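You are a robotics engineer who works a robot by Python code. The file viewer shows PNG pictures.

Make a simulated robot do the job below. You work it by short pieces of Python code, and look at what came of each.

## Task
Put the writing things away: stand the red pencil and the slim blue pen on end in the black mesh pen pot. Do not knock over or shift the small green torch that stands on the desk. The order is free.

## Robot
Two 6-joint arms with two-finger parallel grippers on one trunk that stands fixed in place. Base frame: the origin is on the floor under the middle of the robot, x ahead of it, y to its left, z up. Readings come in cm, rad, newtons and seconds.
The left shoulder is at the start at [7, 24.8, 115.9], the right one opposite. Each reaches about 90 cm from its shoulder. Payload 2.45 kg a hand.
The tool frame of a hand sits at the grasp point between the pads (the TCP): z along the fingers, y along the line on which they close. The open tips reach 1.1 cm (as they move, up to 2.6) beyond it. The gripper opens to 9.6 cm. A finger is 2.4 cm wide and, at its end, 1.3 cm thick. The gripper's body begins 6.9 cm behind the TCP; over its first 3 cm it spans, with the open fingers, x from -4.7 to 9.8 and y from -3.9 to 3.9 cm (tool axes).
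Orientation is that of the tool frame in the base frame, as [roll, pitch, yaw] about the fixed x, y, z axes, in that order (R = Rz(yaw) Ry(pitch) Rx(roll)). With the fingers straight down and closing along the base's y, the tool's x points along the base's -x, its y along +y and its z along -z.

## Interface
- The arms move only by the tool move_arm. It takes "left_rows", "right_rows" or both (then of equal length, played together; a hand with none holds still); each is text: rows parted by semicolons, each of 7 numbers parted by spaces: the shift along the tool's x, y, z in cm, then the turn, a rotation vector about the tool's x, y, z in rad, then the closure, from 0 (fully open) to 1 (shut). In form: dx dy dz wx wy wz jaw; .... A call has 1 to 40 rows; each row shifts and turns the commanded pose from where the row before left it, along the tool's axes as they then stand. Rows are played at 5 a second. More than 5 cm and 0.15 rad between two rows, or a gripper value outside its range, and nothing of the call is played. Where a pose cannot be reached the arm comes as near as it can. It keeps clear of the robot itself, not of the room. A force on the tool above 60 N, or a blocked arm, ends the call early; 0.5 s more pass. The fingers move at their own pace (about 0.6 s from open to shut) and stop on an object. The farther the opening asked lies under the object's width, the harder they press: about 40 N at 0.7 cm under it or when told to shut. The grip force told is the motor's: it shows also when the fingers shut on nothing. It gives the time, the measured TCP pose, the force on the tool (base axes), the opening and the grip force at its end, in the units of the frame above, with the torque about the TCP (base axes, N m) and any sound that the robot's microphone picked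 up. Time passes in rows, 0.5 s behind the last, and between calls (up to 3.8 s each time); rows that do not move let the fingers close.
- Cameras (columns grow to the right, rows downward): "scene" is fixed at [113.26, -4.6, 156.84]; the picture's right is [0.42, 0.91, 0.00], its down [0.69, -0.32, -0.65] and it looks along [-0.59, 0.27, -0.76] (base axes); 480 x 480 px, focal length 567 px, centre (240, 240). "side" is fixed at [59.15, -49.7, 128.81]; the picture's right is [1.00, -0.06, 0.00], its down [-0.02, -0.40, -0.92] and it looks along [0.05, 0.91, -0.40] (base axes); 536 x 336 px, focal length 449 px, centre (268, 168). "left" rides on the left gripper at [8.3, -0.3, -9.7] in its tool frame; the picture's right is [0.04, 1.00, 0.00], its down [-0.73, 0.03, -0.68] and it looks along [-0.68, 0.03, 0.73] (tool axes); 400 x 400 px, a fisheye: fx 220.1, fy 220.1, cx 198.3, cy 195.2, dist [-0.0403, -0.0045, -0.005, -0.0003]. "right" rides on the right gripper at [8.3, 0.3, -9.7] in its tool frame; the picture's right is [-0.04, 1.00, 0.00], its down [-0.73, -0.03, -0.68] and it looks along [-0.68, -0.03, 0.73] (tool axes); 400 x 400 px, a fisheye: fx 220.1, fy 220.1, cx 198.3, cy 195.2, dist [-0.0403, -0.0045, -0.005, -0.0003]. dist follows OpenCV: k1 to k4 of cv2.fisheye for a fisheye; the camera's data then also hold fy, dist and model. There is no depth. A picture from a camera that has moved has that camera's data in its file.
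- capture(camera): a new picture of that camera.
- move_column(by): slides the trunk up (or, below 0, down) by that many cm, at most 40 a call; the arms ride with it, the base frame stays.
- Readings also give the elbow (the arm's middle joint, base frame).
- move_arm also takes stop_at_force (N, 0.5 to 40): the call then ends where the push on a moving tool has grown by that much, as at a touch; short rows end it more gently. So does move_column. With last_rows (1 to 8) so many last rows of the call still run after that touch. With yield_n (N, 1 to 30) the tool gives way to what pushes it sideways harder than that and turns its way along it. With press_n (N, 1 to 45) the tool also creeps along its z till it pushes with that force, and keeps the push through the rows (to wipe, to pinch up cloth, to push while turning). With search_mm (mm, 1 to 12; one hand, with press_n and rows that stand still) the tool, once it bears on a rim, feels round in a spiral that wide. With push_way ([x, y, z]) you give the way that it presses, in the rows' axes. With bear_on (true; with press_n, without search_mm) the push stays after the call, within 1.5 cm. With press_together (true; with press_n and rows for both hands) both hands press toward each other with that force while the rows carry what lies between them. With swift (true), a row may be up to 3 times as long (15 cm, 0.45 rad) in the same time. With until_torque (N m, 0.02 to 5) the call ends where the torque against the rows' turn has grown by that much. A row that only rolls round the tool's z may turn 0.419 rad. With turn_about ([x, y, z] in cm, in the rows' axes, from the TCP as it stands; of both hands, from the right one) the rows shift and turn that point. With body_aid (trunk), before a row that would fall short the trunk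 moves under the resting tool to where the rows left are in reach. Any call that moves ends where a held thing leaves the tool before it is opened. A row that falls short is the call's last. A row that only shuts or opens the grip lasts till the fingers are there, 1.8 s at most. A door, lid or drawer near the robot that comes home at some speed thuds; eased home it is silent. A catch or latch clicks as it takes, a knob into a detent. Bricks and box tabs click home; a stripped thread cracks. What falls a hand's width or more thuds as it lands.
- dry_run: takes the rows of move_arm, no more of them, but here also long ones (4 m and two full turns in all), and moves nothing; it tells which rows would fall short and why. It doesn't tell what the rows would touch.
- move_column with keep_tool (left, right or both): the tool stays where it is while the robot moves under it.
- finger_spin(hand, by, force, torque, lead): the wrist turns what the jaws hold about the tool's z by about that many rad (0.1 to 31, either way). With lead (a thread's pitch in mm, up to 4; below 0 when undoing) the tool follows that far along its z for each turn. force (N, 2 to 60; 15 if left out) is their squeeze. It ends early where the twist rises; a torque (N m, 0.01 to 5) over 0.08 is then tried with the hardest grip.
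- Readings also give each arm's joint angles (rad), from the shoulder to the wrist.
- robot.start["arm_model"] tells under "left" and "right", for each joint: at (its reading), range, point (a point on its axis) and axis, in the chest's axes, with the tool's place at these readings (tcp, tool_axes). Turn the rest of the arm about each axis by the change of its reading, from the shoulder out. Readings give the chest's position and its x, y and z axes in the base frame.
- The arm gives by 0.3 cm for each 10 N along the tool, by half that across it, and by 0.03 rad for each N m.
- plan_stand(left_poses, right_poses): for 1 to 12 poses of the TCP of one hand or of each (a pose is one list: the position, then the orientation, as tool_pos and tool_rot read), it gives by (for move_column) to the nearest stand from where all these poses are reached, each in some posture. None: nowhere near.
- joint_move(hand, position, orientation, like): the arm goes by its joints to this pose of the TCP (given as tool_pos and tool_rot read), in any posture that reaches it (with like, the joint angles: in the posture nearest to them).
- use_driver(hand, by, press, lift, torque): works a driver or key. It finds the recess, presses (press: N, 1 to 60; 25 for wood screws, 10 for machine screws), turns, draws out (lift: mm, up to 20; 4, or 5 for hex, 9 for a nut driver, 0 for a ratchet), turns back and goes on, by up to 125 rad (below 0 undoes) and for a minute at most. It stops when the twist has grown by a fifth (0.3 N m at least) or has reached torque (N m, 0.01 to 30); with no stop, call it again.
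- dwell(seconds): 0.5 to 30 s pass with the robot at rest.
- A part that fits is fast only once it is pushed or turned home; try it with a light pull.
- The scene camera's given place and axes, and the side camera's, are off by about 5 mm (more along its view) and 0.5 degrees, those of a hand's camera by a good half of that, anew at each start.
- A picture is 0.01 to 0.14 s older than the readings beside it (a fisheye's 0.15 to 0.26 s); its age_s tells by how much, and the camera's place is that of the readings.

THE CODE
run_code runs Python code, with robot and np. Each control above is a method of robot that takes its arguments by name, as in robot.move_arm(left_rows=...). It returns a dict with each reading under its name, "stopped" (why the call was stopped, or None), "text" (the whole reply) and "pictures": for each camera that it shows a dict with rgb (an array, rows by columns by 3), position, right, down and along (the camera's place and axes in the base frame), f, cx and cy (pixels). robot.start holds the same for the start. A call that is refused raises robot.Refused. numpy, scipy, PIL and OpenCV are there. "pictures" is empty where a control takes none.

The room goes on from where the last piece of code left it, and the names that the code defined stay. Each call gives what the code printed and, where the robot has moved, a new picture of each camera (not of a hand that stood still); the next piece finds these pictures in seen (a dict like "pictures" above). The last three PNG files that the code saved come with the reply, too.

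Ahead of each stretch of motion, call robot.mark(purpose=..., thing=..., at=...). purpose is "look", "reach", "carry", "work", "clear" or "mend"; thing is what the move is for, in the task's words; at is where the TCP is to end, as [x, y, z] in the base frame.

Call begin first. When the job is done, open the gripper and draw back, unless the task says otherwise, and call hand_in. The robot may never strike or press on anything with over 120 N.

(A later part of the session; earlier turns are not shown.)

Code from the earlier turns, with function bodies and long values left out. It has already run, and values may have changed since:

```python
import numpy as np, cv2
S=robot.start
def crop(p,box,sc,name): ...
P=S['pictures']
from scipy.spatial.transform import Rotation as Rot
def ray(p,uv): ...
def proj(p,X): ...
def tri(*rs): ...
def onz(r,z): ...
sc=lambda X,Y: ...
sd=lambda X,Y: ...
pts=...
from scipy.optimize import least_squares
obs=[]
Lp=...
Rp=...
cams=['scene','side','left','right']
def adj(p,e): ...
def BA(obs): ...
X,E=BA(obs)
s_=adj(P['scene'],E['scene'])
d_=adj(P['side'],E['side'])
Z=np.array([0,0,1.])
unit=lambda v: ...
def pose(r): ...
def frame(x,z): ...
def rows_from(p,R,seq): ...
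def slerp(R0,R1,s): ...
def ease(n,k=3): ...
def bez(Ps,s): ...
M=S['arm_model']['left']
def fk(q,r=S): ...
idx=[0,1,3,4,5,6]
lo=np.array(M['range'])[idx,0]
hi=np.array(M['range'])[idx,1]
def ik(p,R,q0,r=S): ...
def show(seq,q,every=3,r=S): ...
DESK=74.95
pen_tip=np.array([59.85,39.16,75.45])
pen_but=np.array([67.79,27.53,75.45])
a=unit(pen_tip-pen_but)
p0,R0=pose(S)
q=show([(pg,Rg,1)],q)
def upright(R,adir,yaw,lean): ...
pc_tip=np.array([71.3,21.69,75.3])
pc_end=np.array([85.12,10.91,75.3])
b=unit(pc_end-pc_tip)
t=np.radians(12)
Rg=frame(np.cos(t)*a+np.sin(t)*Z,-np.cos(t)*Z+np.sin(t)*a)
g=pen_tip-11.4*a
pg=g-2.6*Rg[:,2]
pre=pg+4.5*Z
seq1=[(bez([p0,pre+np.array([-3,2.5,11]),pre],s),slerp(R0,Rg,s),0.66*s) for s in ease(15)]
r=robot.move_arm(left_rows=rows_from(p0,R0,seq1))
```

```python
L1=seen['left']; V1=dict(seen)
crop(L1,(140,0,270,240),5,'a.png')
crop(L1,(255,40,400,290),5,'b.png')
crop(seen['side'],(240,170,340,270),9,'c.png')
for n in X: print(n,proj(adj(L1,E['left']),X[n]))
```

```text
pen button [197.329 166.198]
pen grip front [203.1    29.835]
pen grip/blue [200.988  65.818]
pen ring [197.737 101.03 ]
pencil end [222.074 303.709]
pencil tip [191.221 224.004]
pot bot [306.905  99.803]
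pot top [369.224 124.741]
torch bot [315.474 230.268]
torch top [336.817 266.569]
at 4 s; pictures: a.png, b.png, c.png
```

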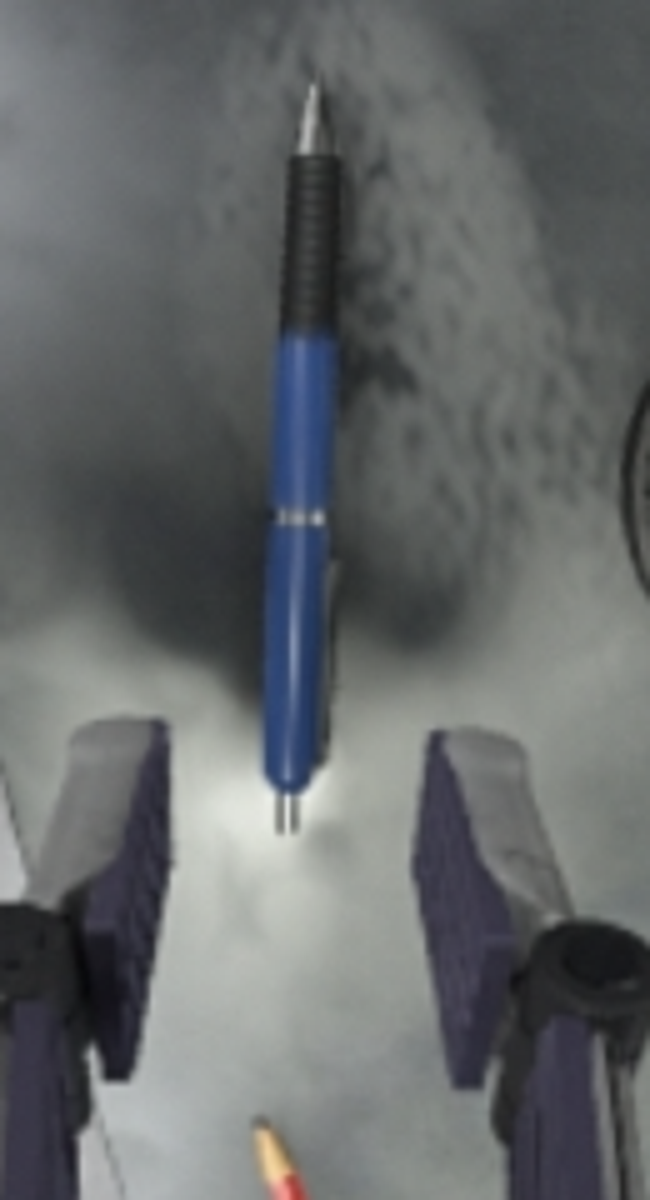

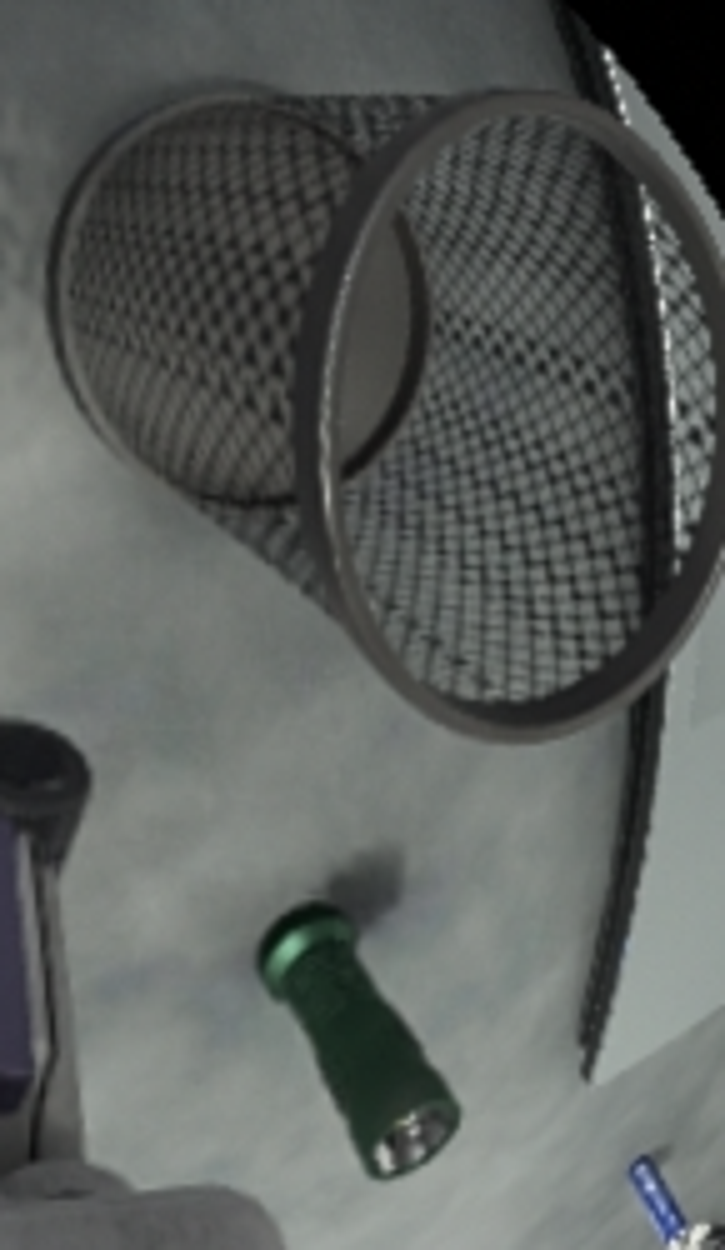

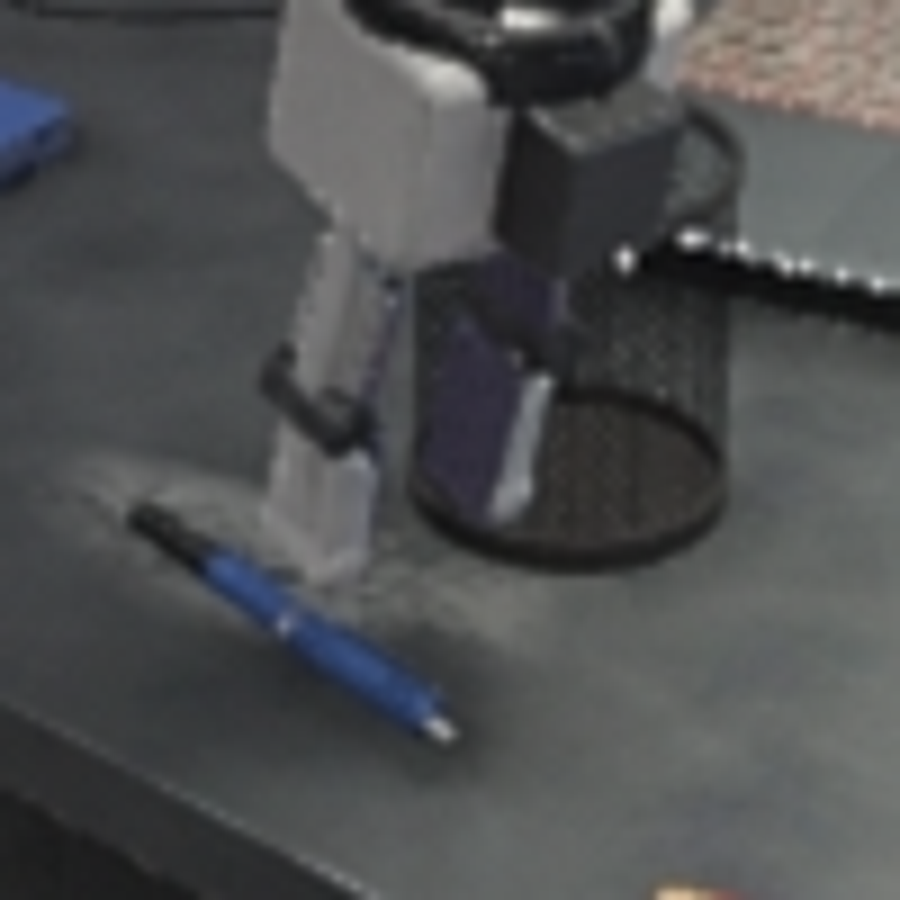

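```python
cA=lambda x,y:(140+x/5-.5,y/5-.5); cB=lambda x,y:(255+x/5-.5,40+y/5-.5)
obs2=list(obs)
for k,uv in {'pen button':cA(287,835),'pen grip front':cA(314,153),'pen grip/blue':cA(307,331),'pen ring':cA(301,512),'pen tip':cA(317,70),'pencil tip':cA(258,1118),'torch top':cB(412,1138),'torch bot':cB(305,945)}.items(): obs2.append((k,'left',L1,uv))
obs2.append(('pen tip','scene',P['scene'],(240+511/5,220+118/5)))
X,E=BA(obs2)
p,R=pose(r); La=adj(L1,E['left'])
for c,uv in [((1.2,-1.695,2.58),cA(168,720)),((-1.2,-1.695,2.58),cA(172,862)),((1.2,1.695,2.58),cA(432,732)),((-1.2,1.695,2.58),cA(413,868))]:
    print(uv,proj(L1,p+R@c),proj(La,p+R@c))
rim=[cB(*u) for u in [(520,100),(420,160),(350,280),(325,430),(350,600),(430,710),(520,735),(620,700),(700,600),(690,225),(610,125)]]
for cam in (L1,La):
    Q=np.array([onz(ray(cam,u),84.2) for u in rim])
    o=least_squares(lambda x:np.hypot(Q[:,0]-x[0],Q[:,1]-x[1])-x[2],[71,39,4]); print(o.x,o.fun)
    for k in [(317,70),(301,512),(288,790),(287,835),(264,650),(326,650),(337,650)]:
        w=onz(ray(cam,cA(*k)),75.45); print(k,w,R.T@(w-p))
```

```text
pen button [67.803 27.5   75.324] [0.141 0.113 0.269]
pen grip front [60.744 37.733 75.482] [0.127 0.131 0.285]
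pen grip/blue [62.605 35.018 75.579] [0.13  0.121 0.282]
pen ring [64.372 32.424 75.487] [0.135 0.116 0.287]
pen tip [59.751 39.158 75.32 ] [0.151 0.177 0.44 ]
pencil end [85.154 10.941 75.285] [0.187 0.16  0.289]
pencil tip [71.3   21.721 75.155] [0.148 0.116 0.263]
pot bot [71.67  39.09  75.199] [0.163 0.16  0.29 ]
pot top [71.659 39.02  84.11 ] [0.158 0.153 0.258]
torch bot [85.006 29.795 74.934] [0.187 0.134 0.272]
torch top [84.97  29.767 81.665] [0.183 0.132 0.247]
19.544185045032002 [[-0.346  0.266  0.593 -0.007 -0.012  0.001]
 [-0.047  0.175  0.527 -0.004 -0.003  0.007]
 [ 0.176  0.127 -0.253 -0.002  0.003  0.   ]
 [-0.075  0.035 -0.009 -0.001 -0.001 -0.001]]
(173.1, 143.5) [175.368 146.434] [172.558 144.922]
(173.9, 171.9) [176.117 175.774] [173.486 173.813]
(225.9, 145.9) [227.841 148.303] [224.092 146.642]
(222.1, 173.1) [223.864 177.255] [220.47  175.223]
[71.39  38.74   3.885] [ 0.068 -0.028 -0.01  -0.02  -0.006 -0.002 -0.011  0.05  -0.003 -0.113  0.075]
(317, 70) [59.631 38.919 75.45 ] [10.423 -0.212  9.367]
(301, 512) [64.2   32.349 75.45 ] [ 2.594 -0.158  7.707]
(288, 790) [66.984 28.235 75.45 ] [-2.265 -0.188  6.676]
(287, 835) [67.487 27.524 75.45 ] [-3.117 -0.175  6.495]
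(264, 650) [65.133 30.056 75.45 ] [ 0.229 -0.685  7.207]
(326, 650) [65.971 30.679 75.45 ] [0.267 0.358 7.211]
(337, 650) [66.12 30.79 75.45] [0.276 0.544 7.212]
[71.832 39.022  4.018] [ 0.071 -0.023 -0.004 -0.019 -0.01  -0.009 -0.015  0.056  0.005 -0.123  0.073]
(317, 70) [59.77  39.102 75.45 ] [10.494  0.006  9.381]
(301, 512) [64.414 32.437 75.45 ] [2.547 0.068 7.696]
(288, 790) [67.249 28.256 75.45 ] [-2.394  0.042  6.648]
(287, 835) [67.762 27.534 75.45 ] [-3.26   0.057  6.464]
(264, 650) [65.364 30.108 75.45 ] [ 0.142 -0.465  7.188]
(326, 650) [66.216 30.74  75.45 ] [0.182 0.595 7.192]
(337, 650) [66.367 30.854 75.45 ] [0.19  0.784 7.193]
at 4 s; pictures: none, as the robot has not moved
```

```python
DESK=74.9
pen_tip=np.array([59.72,39.08,75.43]); pen_but=np.array([67.72,27.50,75.43]); a=unit(pen_tip-pen_but)
g=pen_tip-11.3*a; g[2]=DESK+1.2*np.sin(t)
pg=g-2.6*Rg[:,2]+0.04*Rg[:,1]
p,R=pose(r); print(p,pg)
m=pg+0.5*Z
seq=[(p+(m-p)*s,R,0.66) for s in np.linspace(0,1,10)[1:]]+[(pg+dz*Z,R,0.66) for dz in (0.3,0.18,0.06,-0.06,-0.18,-0.3,-0.42,-0.54)]
r=robot.move_arm(left_rows=rows_from(p,R,seq),stop_at_force=3); print(r['text'])
```

```text
[66.69 29.04 82.45] [66.481 29.359 77.693]
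time: 7.7
left_tool_pos: [66.33, 29.44, 77.88]
left_tool_rot: [-3.14, -0.207, 2.171]
left_contact_force: [0.9, 0.1, 1.6]
left_wrist_torque: [0.01, -0.08, -0.02]
left_gripper_width: 3.01
left_gripper_force: 0.5
left_joint angles: [1.731, 0.017, 0.0, 0.972, -0.229, -0.883, -0.831]
left_elbow: [44.56, 25.62, 118.97]
right_tool_pos: [64.73, -0.9, 124.88]
right_tool_rot: [-3.141, -0.005, 3.141]
right_contact_force: [0.3, -1.0, 0.3]
right_wrist_torque: [-0.01, 0.02, 0.0]
right_gripper_width: 9.61
right_gripper_force: 0.0
right_joint angles: [2.07, -0.353, 0.0, 0.031, 0.182, -2.004, 0.389]
right_elbow: [39.39, -11.89, 130.16]
left joints allow a turn about the tool's z of: [2.094, -3.84]
trunk travel left (down, up): [-64.3, 19.7]
chest position: [0.59, 0.16, 115.9]
chest axes: [[1.0, -0.0001, -0.005], [0.0, 1.0, -0.0009], [0.005, 0.0009, 1.0]]
stopped in row 15 (left hand): the force on the tool changed by as much as was asked; the commanded pose now lies on the row's line, as far along as the tool got
at 8 s; pictures: scene, left, side
```

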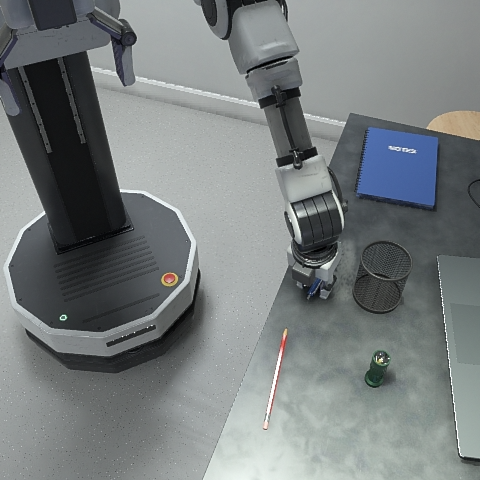

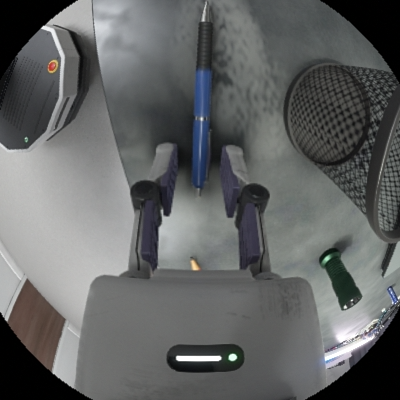

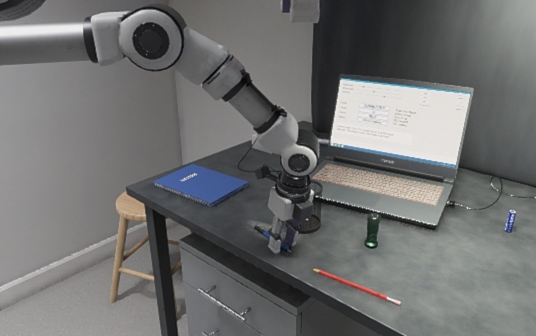

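```python
p,R=pose(r); ZT=p[2]
q_=p+0.09*Z+0.08*R[:,1]
r=robot.move_arm(left_rows=rows_from(p,R,[(q_,R,0.76),(q_,R,0.85),(q_,R,1.0)])); print(r['text'])
L2=robot.capture(camera='left')['pictures']['left']
crop(L2,(140,0,270,240),5,'a.png')
```

```text
time: 8.7
left_tool_pos: [66.34, 29.49, 77.93]
left_tool_rot: [-3.138, -0.207, 2.171]
left_contact_force: [0.7, -0.1, 0.2]
left_mean force: [0.3, -0.31, 0.33]
left_wrist_torque: [0.02, 0.03, 0.0]
left_gripper_width: 1.22
left_gripper_force: 39.8
left_joint angles: [1.731, 0.019, 0.0, 0.969, -0.225, -0.888, -0.834]
left_elbow: [44.98, 25.82, 118.95]
right_tool_pos: [64.72, -0.89, 124.89]
right_tool_rot: [-3.141, -0.005, 3.141]
right_contact_force: [0.5, -0.7, 1.0]
right_mean force: [0.0, 0.02, 0.01]
right_wrist_torque: [0.03, -0.01, -0.02]
right_gripper_width: 9.61
right_gripper_force: 0.1
right_joint angles: [2.07, -0.353, 0.0, 0.031, 0.182, -2.004, 0.389]
right_elbow: [39.41, -11.81, 130.05]
left joints allow a turn about the tool's z of: [2.094, -3.84]
trunk travel left (down, up): [-64.3, 19.7]
chest position: [0.59, 0.15, 115.91]
chest axes: [[1.0, 0.0, -0.005], [0.0, 1.0, -0.0009], [0.005, 0.0009, 1.0]]
at 9 s; pictures: scene, left, side, a.png
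```

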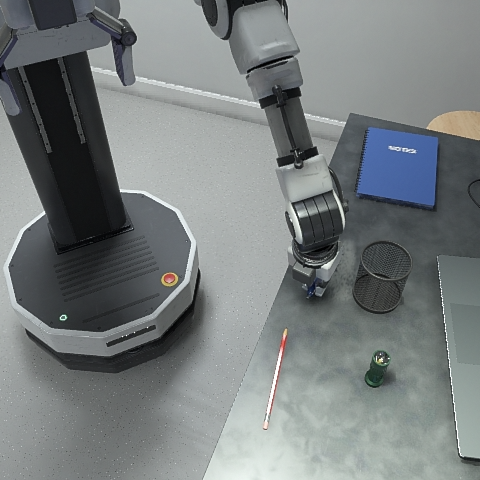

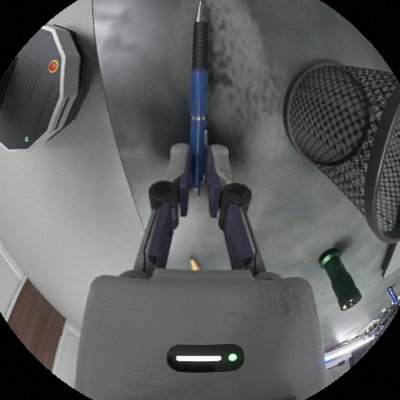

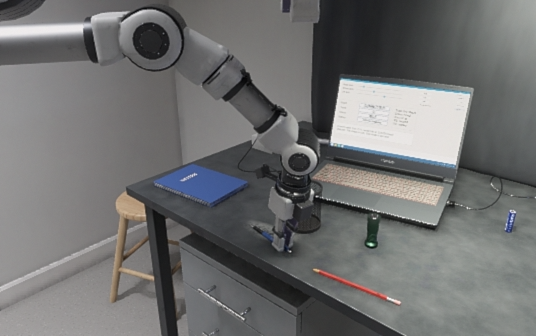

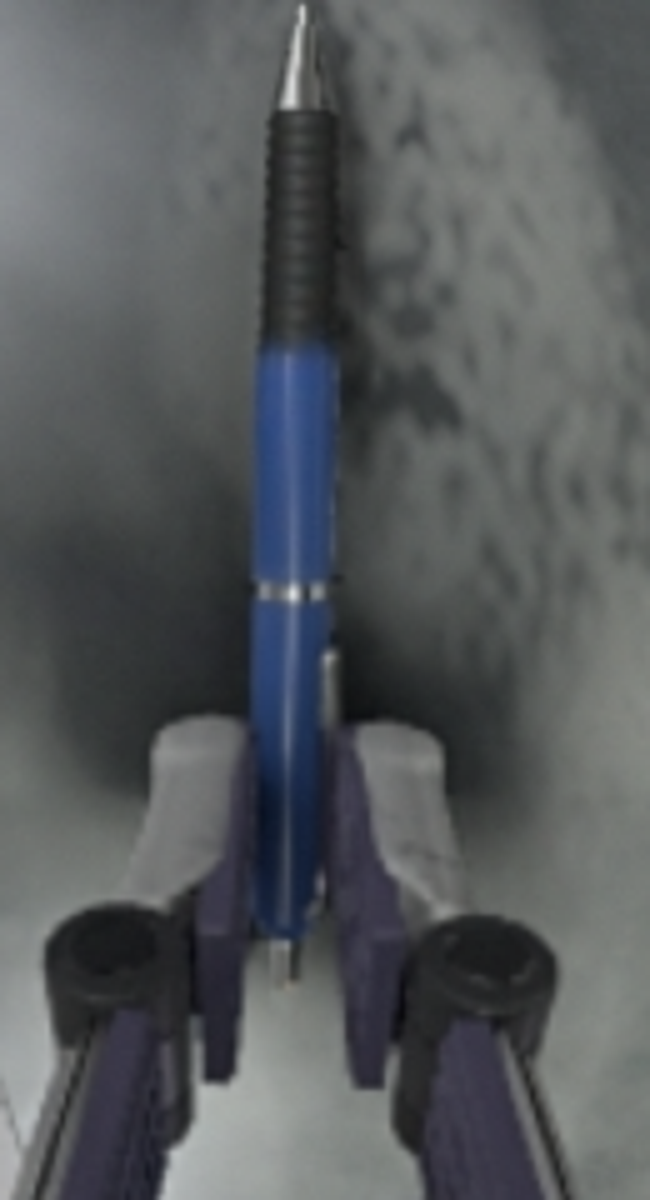

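```python
p,R=pose(r); La=adj(L2,E['left'])
tipT=R.T@(onz(ray(La,cA(303,0)),75.55)-p); butT=R.T@(onz(ray(La,cA(284,988)),75.55)-p); print(tipT,butT,np.linalg.norm(tipT-butT))
POT=np.array([71.7,39.0,0]); RIM=84.4
ad=R@unit(tipT-butT)
Rp=upright(R,ad,np.radians(20),np.radians(11))
away=unit(Rp[:,2]*[1,1,0]); foot=POT+0.6*away
tip_above=foot+87*Z-0.0*away
pe=tip_above-Rp@tipT; print(pe,away)
def clear(seq,lowT,upT):
    for i,(q,Q,j) in enumerate(seq):
        pts_=[q+Q@(lowT+(upT-lowT)*s) for s in np.linspace(0,1,15)]
        def dpot(w,c=POT,rad=4.2,top=RIM): return np.hypot(max(0,np.hypot(*(w-c)[:2])-rad),max(0,w[2]-top))
        body=[q+Q@np.array(c) for c in [(x,y,z) for x in (-4.7,0,3) for y in (-3.9,0,3.9) for z in (-6.9,-12)]+[(9.8,y,z) for y in (-1.5,1.5) for z in (-8,-11)]+[(x,y,z) for x in (-1.2,1.2) for y in (-3,3) for z in (2.6,-2)]]
        T_=np.array([85,29.8,0])
        print(i,q.round(1),'low',pts_[0].round(1),'obj-pot %.1f hand-pot %.1f torch %.1f minz %.1f'%(min(map(dpot,pts_)),min(map(dpot,body)),min(dpot(w,T_,1.6,82.2) for w in pts_+body),min(w[2] for w in body)))
ss=ease(20,4)
sm=lambda s:s*s*(3-2*s)
seq2=[(bez([p,p+14*Z,pe+np.array([-1.5,-2.5,5]),pe],s),slerp(R,Rp,0.5*s+0.5*sm(s)),1) for s in ss]
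clear(seq2,tipT,butT)
clear([(pe-11.7*Z,Rp,1)],tipT,butT)
rows=rows_from(p,R,seq2); A_=np.array([list(map(float,x.split())) for x in rows.split(';')]); print(np.linalg.norm(A_[:,:3],axis=1),np.linalg.norm(A_[:,3:6],axis=1))
show(seq2,r['left_joint angles'],2,r)
print(robot.dry_run(left_rows=rows)['text'])
```

```text
[10.864 -0.23   4.714] [-2.948  0.081  1.812] 14.117739220027977
[72.085 38.717 98.845] [ 0.827 -0.563 -0.   ]
0 [66.3 29.5 78.5] low [59.6 38.9 76. ] obj-pot 5.7 hand-pot 2.9 torch 11.0 minz 75.7
1 [66.4 29.5 79.5] low [59.6 38.9 76.8] obj-pot 5.7 hand-pot 3.3 torch 11.3 minz 76.7
2 [66.4 29.6 81. ] low [59.7 38.8 77.9] obj-pot 5.6 hand-pot 3.2 torch 12.0 minz 78.3
3 [66.5 29.8 83.1] low [59.8 38.8 79.4] obj-pot 5.4 hand-pot 3.0 torch 13.1 minz 80.3
4 [66.7 30.1 85.5] low [60.1 38.8 80.9] obj-pot 5.1 hand-pot 2.6 torch 13.6 minz 82.8
5 [67.  30.6 87.8] low [60.5 38.8 82.3] obj-pot 4.6 hand-pot 2.3 torch 13.6 minz 85.0
6 [67.4 31.1 90. ] low [61.1 38.9 83.5] obj-pot 4.3 hand-pot 3.4 torch 13.9 minz 87.1
7 [67.8 31.8 92. ] low [61.9 38.9 84.6] obj-pot 4.3 hand-pot 5.1 torch 14.6 minz 89.0
8 [68.2 32.4 93.9] low [62.7 38.8 85.5] obj-pot 4.4 hand-pot 6.8 torch 15.5 minz 90.8
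9 [68.7 33.2 95.5] low [63.7 38.8 86.3] obj-pot 4.1 hand-pot 8.5 torch 16.5 minz 92.4
10 [69.1 33.9 96.9] low [64.8 38.7 87. ] obj-pot 3.7 hand-pot 9.9 torch 17.5 minz 93.9
11 [69.6 34.7 98.1] low [66.  38.6 87.5] obj-pot 3.5 hand-pot 11.2 torch 18.5 minz 95.1
12 [70.1 35.5 99. ] low [67.2 38.6 88. ] obj-pot 3.6 hand-pot 12.1 torch 18.6 minz 96.2
13 [70.6 36.2 99.7] low [68.4 38.5 88.2] obj-pot 3.8 hand-pot 12.7 torch 18.1 minz 96.9
14 [ 71.   36.9 100. ] low [69.5 38.5 88.3] obj-pot 3.9 hand-pot 13.0 torch 17.3 minz 96.2
15 [ 71.4  37.6 100. ] low [70.5 38.5 88.2] obj-pot 3.8 hand-pot 13.1 torch 16.4 minz 95.3
16 [71.7 38.1 99.7] low [71.3 38.6 87.9] obj-pot 3.5 hand-pot 12.2 torch 15.7 minz 94.4
17 [71.9 38.4 99.3] low [71.8 38.6 87.5] obj-pot 3.1 hand-pot 11.5 torch 15.2 minz 93.7
18 [72.  38.6 99. ] low [72.1 38.6 87.2] obj-pot 2.8 hand-pot 11.0 torch 14.9 minz 93.2
19 [72.1 38.7 98.8] low [72.2 38.7 87. ] obj-pot 2.6 hand-pot 10.8 torch 14.8 minz 92.9
0 [72.1 38.7 87.1] low [72.2 38.7 75.3] obj-pot 0.0 hand-pot 0.6 torch 12.4 minz 81.2
[0.524 1.042 1.546 2.027 2.468 2.381 2.278 2.156 2.017 1.859 1.682 1.491 1.288 1.083 0.9   0.782 0.627 0.524 0.392 0.212] [0.009 0.02  0.035 0.054 0.079 0.089 0.098 0.104 0.108 0.11  0.11  0.108 0.104 0.098 0.089 0.079 0.054 0.035 0.02  0.009]
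0 [66.3 29.5 78.5] [ 1.73  0.02  0.96 -0.22 -0.89 -0.85] 0.0 elb [ 45.  26. 119.] wr [69. 26. 99.]
2 [66.4 29.6 81. ] [ 1.81  0.04  1.05 -0.18 -0.84 -0.87] 0.0 elb [ 44.  26. 122.] wr [ 68.  27. 101.]
4 [66.7 30.1 85.5] [ 1.95  0.09  1.2  -0.09 -0.73 -0.94] 0.0 elb [ 43.  28. 127.] wr [ 66.  29. 106.]
6 [67.4 31.1 90. ] [ 2.08  0.17  1.33  0.06 -0.61 -1.09] 0.0 elb [ 41.  31. 131.] wr [ 64.  33. 110.]
8 [68.2 32.4 93.9] [ 2.17  0.27  1.42  0.29 -0.51 -1.32] 0.0 elb [ 39.  35. 134.] wr [ 62.  37. 113.]
10 [69.1 33.9 96.9] [ 2.23  0.38  1.47  0.62 -0.46 -1.66] 0.0 elb [ 37.  39. 135.] wr [ 60.  41. 114.]
12 [70.1 35.5 99. ] [ 2.25  0.47  1.5   1.   -0.48 -2.03] 0.0 elb [ 35.  42. 134.] wr [ 58.  44. 113.]
14 [ 71.   36.9 100. ] [ 2.22  0.54  1.49  1.3  -0.57 -2.32] 0.0 elb [ 35.  44. 133.] wr [ 57.  47. 111.]
16 [71.7 38.1 99.7] [ 2.17  0.58  1.47  1.48 -0.68 -2.47] 0.0 elb [ 35.  45. 131.] wr [ 56.  49. 109.]
18 [72.  38.6 99. ] [ 2.13  0.59  1.45  1.55 -0.73 -2.52] 0.0 elb [ 35.  45. 130.] wr [ 56.  49. 107.]
19 [72.1 38.7 98.8] [ 2.12  0.59  1.45  1.56 -0.75 -2.53] 0.0 elb [ 35.  46. 130.] wr [ 56.  49. 107.]
every row is in reach
at 9 s; pictures: scene, side
```

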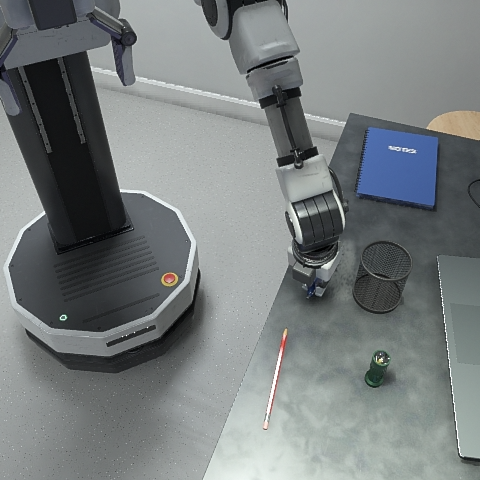

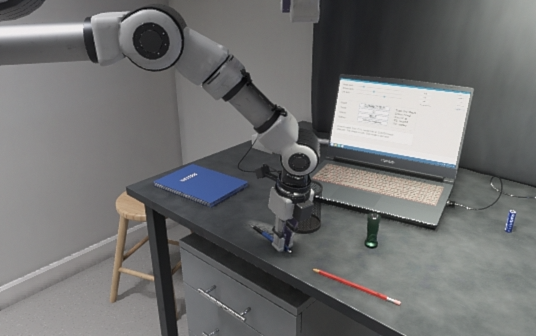

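```python
robot.mark(purpose='carry',thing='slim blue pen',at=(pe-11.6*Z).round(1).tolist())
r=robot.move_arm(left_rows=rows); print(r['text'])
L3=robot.capture(camera='left')['pictures']['left']
crop(L3,(120,0,280,240),5,'a.png')
s3=robot.capture(camera='side')['pictures']['side']
crop(s3,(250,110,360,245),7,'b.png')
p,R=pose(r); print(p+R@tipT,(proj(adj(s3,E['side']),p+R@tipT)-[250,110])*7)
```

```text
time: 13.0
left_tool_pos: [72.17, 38.54, 98.79]
left_tool_rot: [3.078, 1.17, 2.478]
left_contact_force: [0.0, -0.2, -0.7]
left_wrist_torque: [0.02, -0.01, 0.03]
left_gripper_width: 1.01
left_gripper_force: 40.4
left_joint angles: [2.145, 0.588, 0.0, 1.477, 1.58, -0.733, -2.567]
left_elbow: [34.96, 45.69, 130.56]
right_tool_pos: [64.8, -0.97, 124.93]
right_tool_rot: [-3.141, -0.005, 3.141]
right_contact_force: [0.1, -0.3, 0.0]
right_wrist_torque: [0.03, 0.0, -0.03]
right_gripper_width: 9.61
right_gripper_force: 0.1
right_joint angles: [2.068, -0.351, 0.0, 0.031, 0.182, -2.004, 0.387]
right_elbow: [39.14, -11.8, 129.91]
left joints allow a turn about the tool's z of: [0.349, -5.411]
trunk travel left (down, up): [-64.3, 19.7]
chest position: [0.52, 0.33, 115.83]
chest axes: [[1.0, 0.0, -0.0048], [0.0, 1.0, -0.0021], [0.0048, 0.0021, 1.0]]
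[72.297 38.53  86.945] [401.547 469.971]
at 13 s; pictures: scene, left, side, a.png, b.png
```

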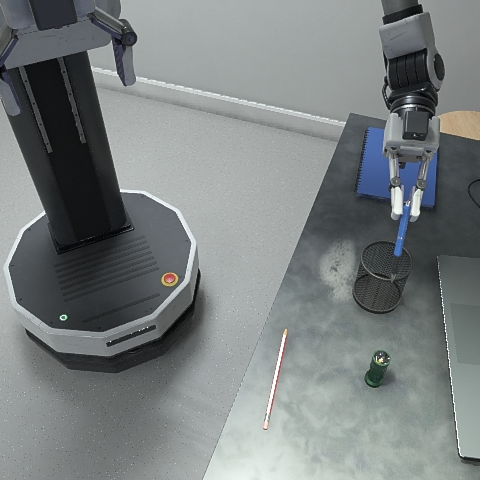

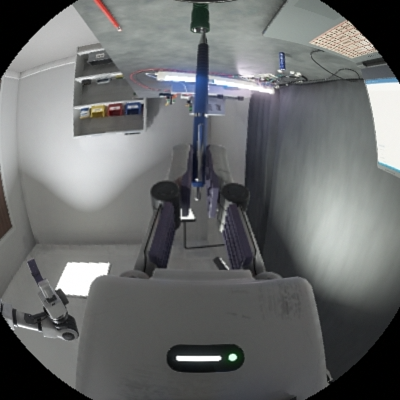

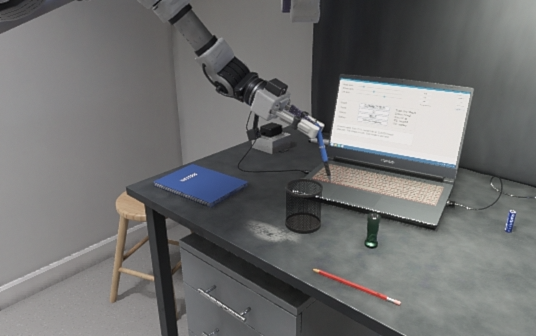

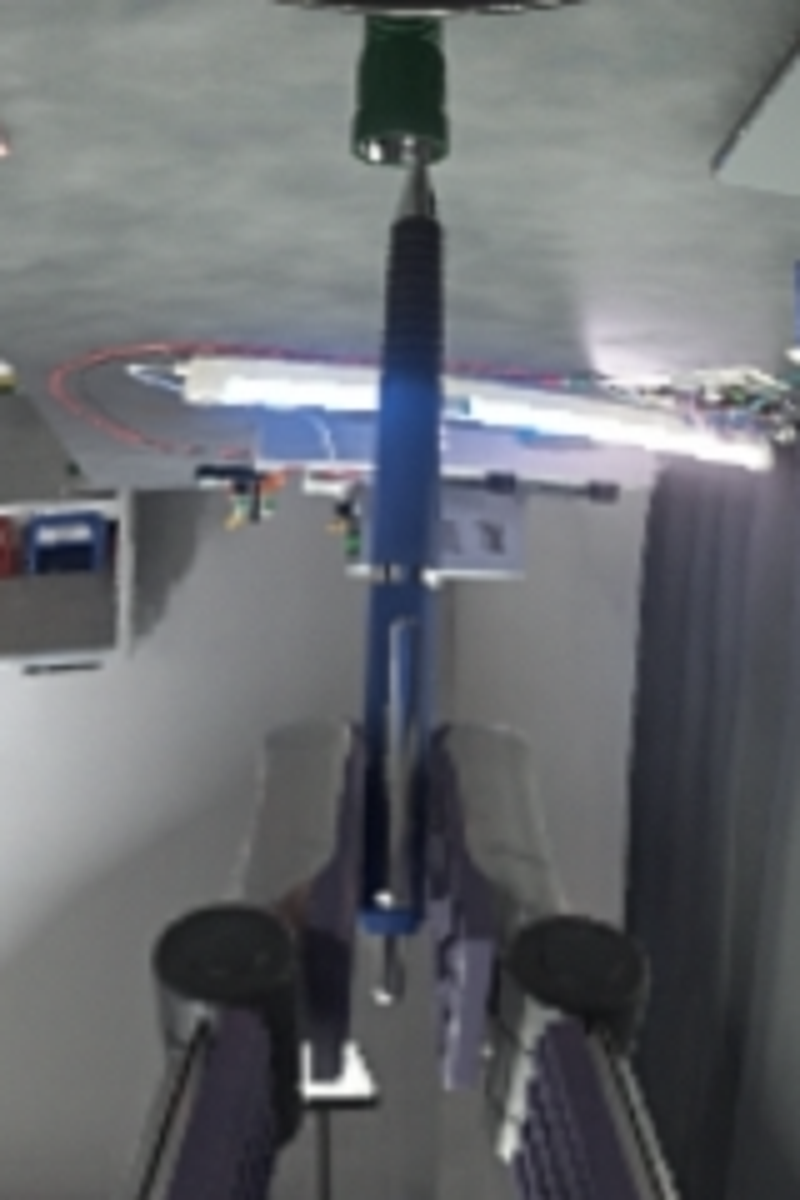

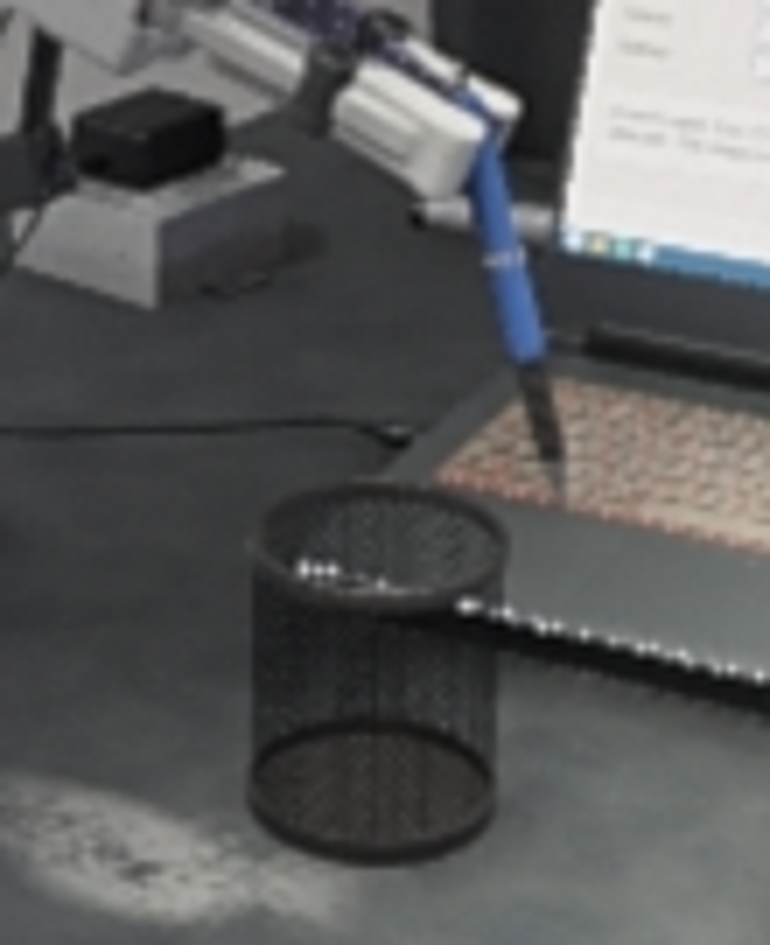

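```python
La=adj(L3,E['left']); Sa=adj(s3,E['side'])
hl=lambda x,y: ray(La,(120+x/5-.5,y/5-.5)); hs=lambda x,y: ray(Sa,(250+x/7,110+y/7))
W={}
for n,u,v in [('tip',(421,143),(563,510)),('front',(415,218),(549,459)),('blue',(410,385),(527,358)),('ring',(402,573),(505,259)),('but',(384,1003),(460,68))]:
    w,e=tri(hl(*u),hs(*v)); W[n]=R.T@(w-p); print(n,w,e,W[n])
print(np.linalg.norm(W['tip']-W['but']), R@unit(W['tip']-W['but']))
crop(seen['scene'],(360,160,450,320),7,'a.png')
crop(seen['left'],(120,0,280,240),5,'b.png')
crop(r['pictures']['left'],(120,0,280,240),5,'c.png')
```

```text
tip [76.904 35.91  86.716] [0.04, 0.04] [9.03 0.23 9.67]
front [76.446 36.075 88.409] [0.09, 0.09] [7.651 0.148 8.576]
blue [75.702 36.498 91.595] [0.11, 0.11] [5.049 0.151 6.551]
ring [74.958 36.915 94.599] [0.08, 0.08] [2.611 0.145 4.597]
but [ 73.48   37.698 100.355] [0.14, 0.14] [-2.046  0.091  0.825]
14.175044300651564 [ 0.242 -0.126 -0.962]
Traceback (most recent call last):
  File "code12", line 10, in <module>
    crop(r['pictures']['left'],(120,0,280,240),5,'c.png')
         ~~~~~~~~~~~~~^^^^^^^^
KeyError: 'left'
at 13 s; pictures: a.png, b.png
```

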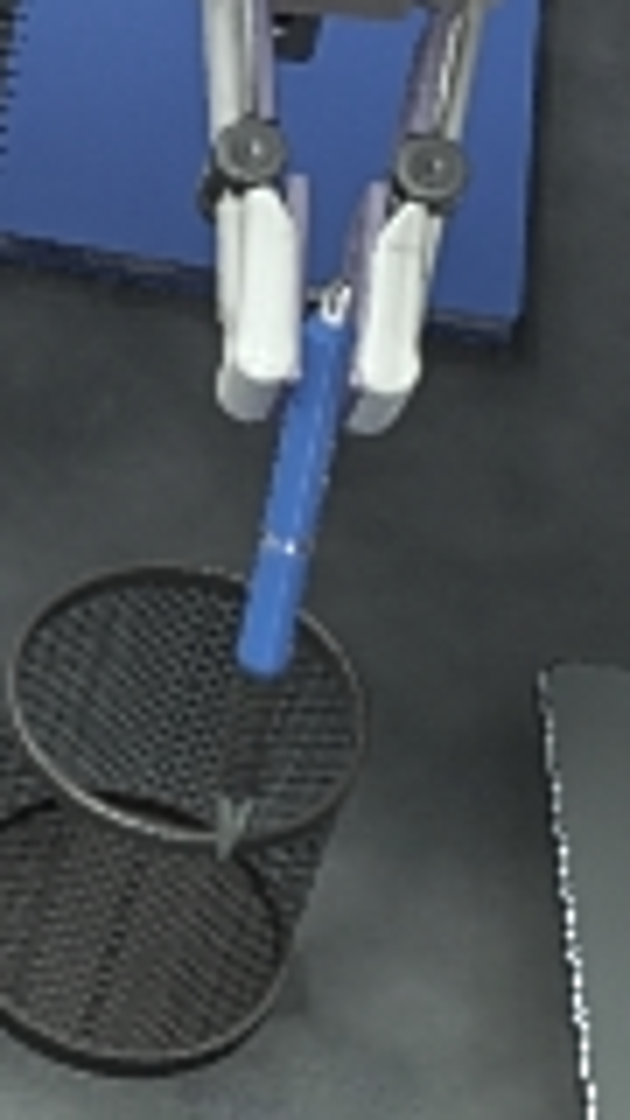

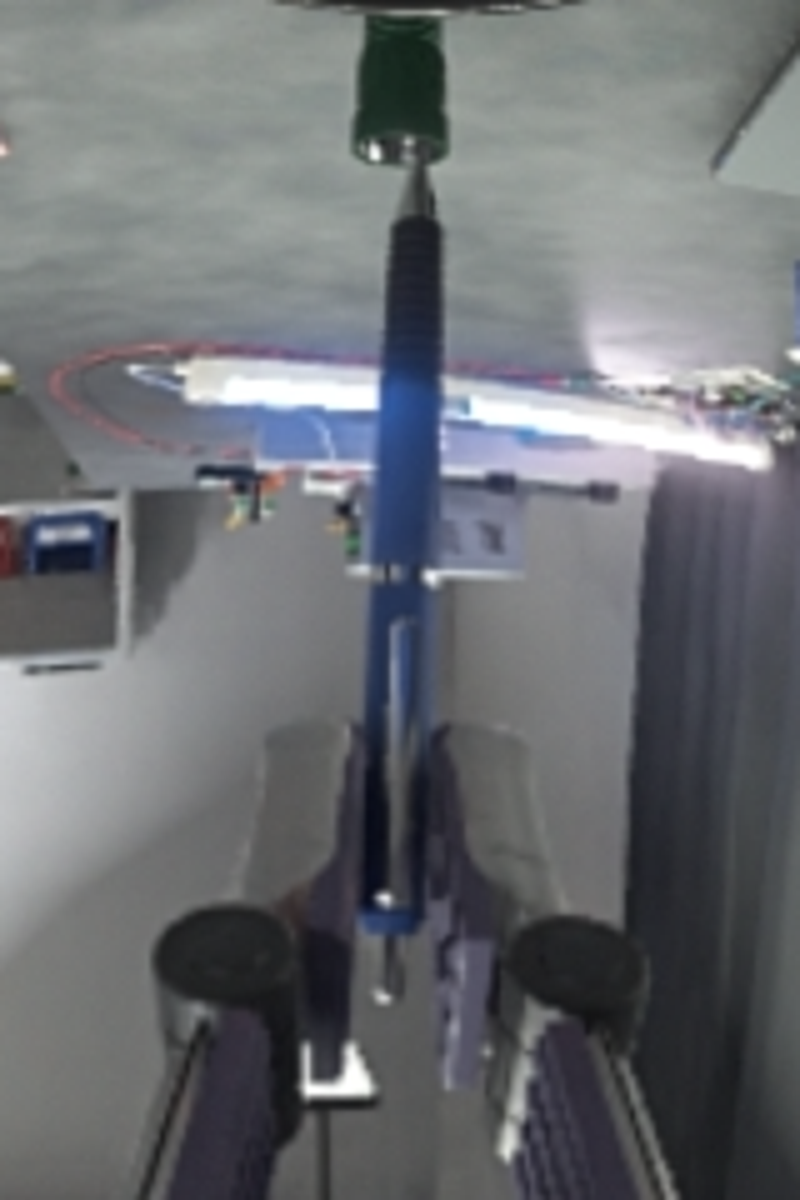

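```python
tipT=W['tip']*[1,.5,1]; butT=W['but']*[1,.5,1]
p,R=pose(r)
ad=R@unit(tipT-butT); cur=np.arctan2(ad@away,-ad[2]); ax=np.cross(away,-Z)
Rp=Rot.from_rotvec(ax*(cur+np.radians(9))).as_matrix()@R; print(Rp@unit(tipT-butT))
t0=p+R@tipT; foot=POT+0.6*away
ss=ease(13,3); seq3=[]
for s in ss:
    Q=slerp(R,Rp,min(1,s/0.8)); w=bez([t0,foot+88*Z-0.5*away,foot+87*Z-0.5*away,foot+76.8*Z],s); seq3.append((w-Q@tipT,Q,1))
clear(seq3,tipT,butT); show(seq3,r['left_joint angles'],3,r)
rows=rows_from(p,R,seq3); d=robot.dry_run(left_rows=rows)['text']; print(d)
rad=[np.hypot(*(q+Q@tipT-POT)[:2]) for q,Q,j in seq3 if (q+Q@tipT)[2]<86]; print(rad)
if 'every row' in d and max(rad)<1.8:
    robot.mark(purpose='carry',thing='slim blue pen',at=(seq3[-1][0]-1.5*Z).round(1).tolist())
    r=robot.move_arm(left_rows=rows); print(r['text'])
    s3=robot.capture(camera='side')['pictures']['side']; crop(s3,(250,110,360,245),7,'b.png')
```

```text
[-0.114  0.11  -0.987]
0 [71.9 38.7 99. ] low [76.5 36.  86.8] obj-pot 2.8 hand-pot 11.1 torch 10.1 minz 93.2
1 [71.5 38.9 99.2] low [75.8 36.5 87. ] obj-pot 2.6 hand-pot 11.9 torch 10.9 minz 93.8
2 [71.  39.2 99.6] low [74.9 37.  87.1] obj-pot 2.7 hand-pot 12.8 torch 11.9 minz 94.6
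3 [70.6 39.4 99.8] low [73.9 37.6 87.1] obj-pot 2.7 hand-pot 13.0 torch 12.9 minz 95.4
4 [70.5 39.5 99.8] low [73.2 38.1 86.9] obj-pot 2.5 hand-pot 12.9 torch 13.7 minz 96.1
5 [70.5 39.4 99.4] low [72.7 38.4 86.4] obj-pot 2.0 hand-pot 12.5 torch 14.1 minz 96.4
6 [70.8 39.2 98.7] low [72.3 38.6 85.6] obj-pot 1.2 hand-pot 11.7 torch 14.3 minz 96.1
7 [71.1 38.9 97.6] low [72.1 38.7 84.4] obj-pot 0.0 hand-pot 10.5 torch 14.3 minz 94.9
8 [71.7 38.6 96.1] low [72.  38.8 82.8] obj-pot 0.0 hand-pot 8.9 torch 14.1 minz 93.3
9 [72.  38.4 94. ] low [72.1 38.8 80.8] obj-pot 0.0 hand-pot 6.8 torch 13.8 minz 91.2
10 [72.  38.3 92.2] low [72.1 38.7 78.9] obj-pot 0.0 hand-pot 5.0 torch 13.4 minz 89.4
11 [72.1 38.3 90.8] low [72.2 38.7 77.5] obj-pot 0.0 hand-pot 3.6 torch 13.1 minz 88.0
12 [72.1 38.3 90. ] low [72.2 38.7 76.8] obj-pot 0.0 hand-pot 2.8 torch 13.0 minz 87.2
0 [71.9 38.7 99. ] [ 2.14  0.58  1.46  1.55 -0.72 -2.53] 0.0 elb [ 35.  46. 130.] wr [ 56.  49. 107.]
3 [70.6 39.4 99.8] [ 2.22  0.6   1.49  1.34 -0.59 -2.36] 0.0 elb [ 34.  46. 132.] wr [ 56.  49. 110.]
6 [70.8 39.2 98.7] [ 2.22  0.55  1.45  1.08 -0.51 -2.06] 0.0 elb [ 35.  44. 133.] wr [ 58.  48. 112.]
9 [72.  38.4 94. ] [ 2.1   0.46  1.34  0.95 -0.5  -1.88] 0.0 elb [ 38.  42. 130.] wr [ 60.  46. 109.]
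12 [72.1 38.3 90. ] [ 2.01  0.45  1.31  1.07 -0.5  -2.  ] 0.0 elb [ 39.  41. 127.] wr [ 61.  46. 105.]
every row is in reach
[np.float64(0.7247880712687581), np.float64(0.4920842040160983), np.float64(0.40375898363718976), np.float64(0.42710845954009985), np.float64(0.49823220776517013), np.float64(0.563522488747929), np.float64(0.6000000000000041)]
time: 16.0
left_tool_pos: [72.1, 38.37, 89.92]
left_tool_rot: [3.121, 0.743, 2.507]
left_contact_force: [0.2, -0.5, 0.3]
left_wrist_torque: [0.01, 0.01, -0.01]
left_gripper_width: 1.01
left_gripper_force: 40.0
left_joint angles: [2.028, 0.459, 0.0, 1.332, 1.084, -0.496, -2.021]
left_elbow: [38.64, 41.45, 128.05]
right_tool_pos: [64.81, -0.99, 124.93]
right_tool_rot: [-3.141, -0.005, 3.141]
right_contact_force: [0.0, -0.3, -0.2]
right_wrist_torque: [-0.01, 0.0, 0.04]
right_gripper_width: 9.61
right_gripper_force: 0.0
right_joint angles: [2.068, -0.351, 0.0, 0.03, 0.182, -2.004, 0.387]
right_elbow: [39.14, -11.8, 129.91]
left joints allow a turn about the tool's z of: [0.873, -4.887]
trunk travel left (down, up): [-64.3, 19.7]
chest position: [0.55, 0.29, 115.83]
chest axes: [[1.0, 0.0, -0.005], [0.0, 1.0, -0.0017], [0.005, 0.0017, 1.0]]
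at 16 s; pictures: scene, left, side, b.png
```

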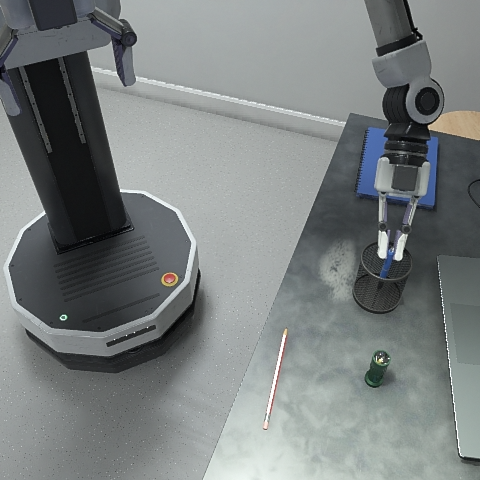

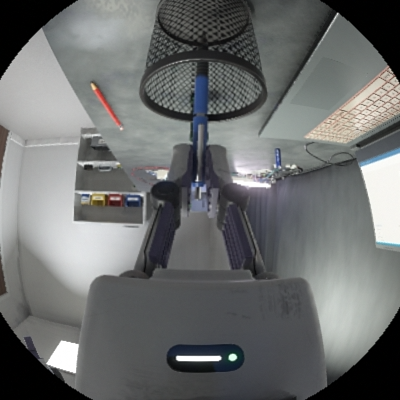

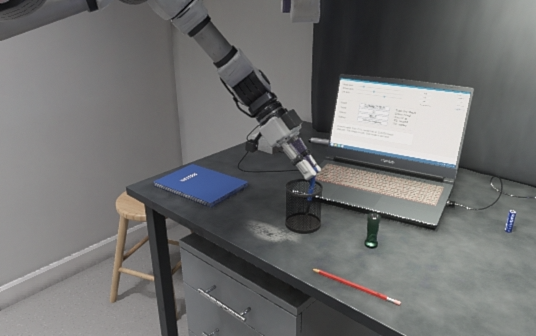

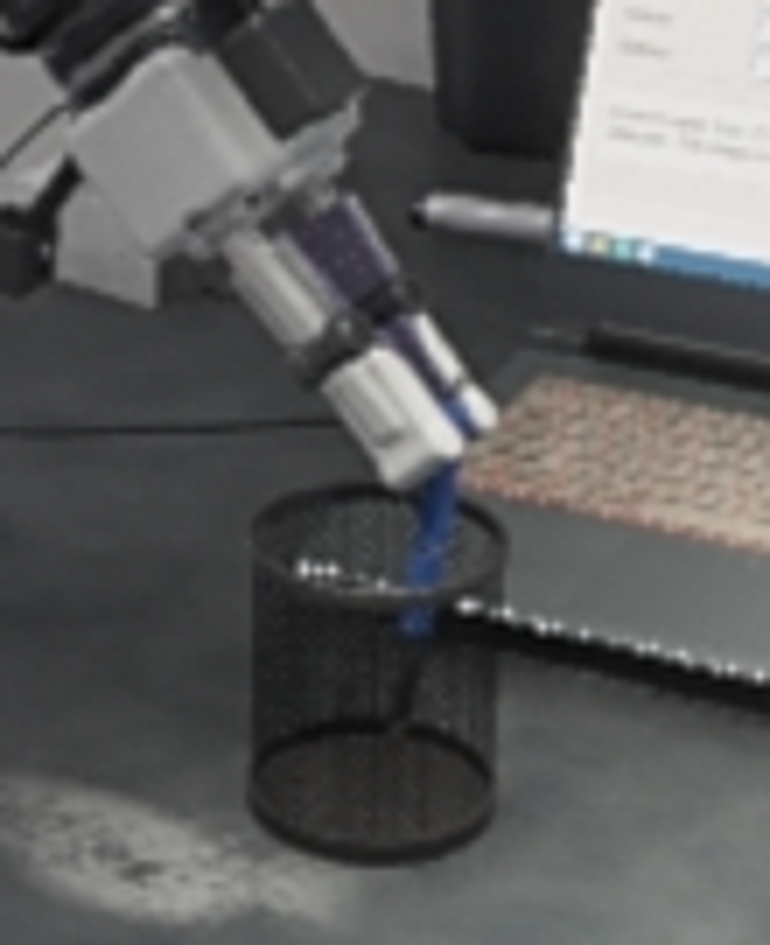

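```python
p,R=pose(r)
seq=[(p-dz*Z,R,1) for dz in (0.4,0.75,1.0,1.2,1.35,1.5,1.65,1.8,1.95)]
r=robot.move_arm(left_rows=rows_from(p,R,seq),stop_at_force=2); print(r['text'])
p,R=pose(r); print(p+R@tipT)
s3=robot.capture(camera='side')['pictures']['side']; crop(s3,(250,110,360,245),7,'b.png')
```

```text
time: 18.1
left_tool_pos: [72.15, 38.43, 88.47]
left_tool_rot: [3.123, 0.743, 2.509]
left_contact_force: [0.3, -1.0, 0.5]
left_wrist_torque: [-0.01, -0.01, -0.02]
left_gripper_width: 1.01
left_gripper_force: 39.8
left_joint angles: [1.991, 0.454, 0.0, 1.311, 1.122, -0.506, -2.054]
left_elbow: [39.15, 41.11, 126.79]
right_tool_pos: [64.78, -0.99, 124.92]
right_tool_rot: [-3.141, -0.005, 3.141]
right_contact_force: [-1.2, -1.1, -0.6]
right_wrist_torque: [0.0, 0.0, -0.01]
right_gripper_width: 9.61
right_gripper_force: 0.1
right_joint angles: [2.068, -0.353, 0.0, 0.031, 0.182, -2.004, 0.387]
right_elbow: [39.14, -11.8, 129.91]
left joints allow a turn about the tool's z of: [0.873, -5.061]
trunk travel left (down, up): [-64.3, 19.7]
chest position: [0.52, 0.28, 115.83]
chest axes: [[1.0, 0.0, -0.0047], [0.0, 1.0, -0.0017], [0.0047, 0.0017, 1.0]]
stopped in row 8 (left hand): the force on the tool changed by as much as was asked; the commanded pose now lies on the row's line, as far along as the tool got
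[72.235 38.734 75.243]
at 18 s; pictures: scene, left, side, b.png
```

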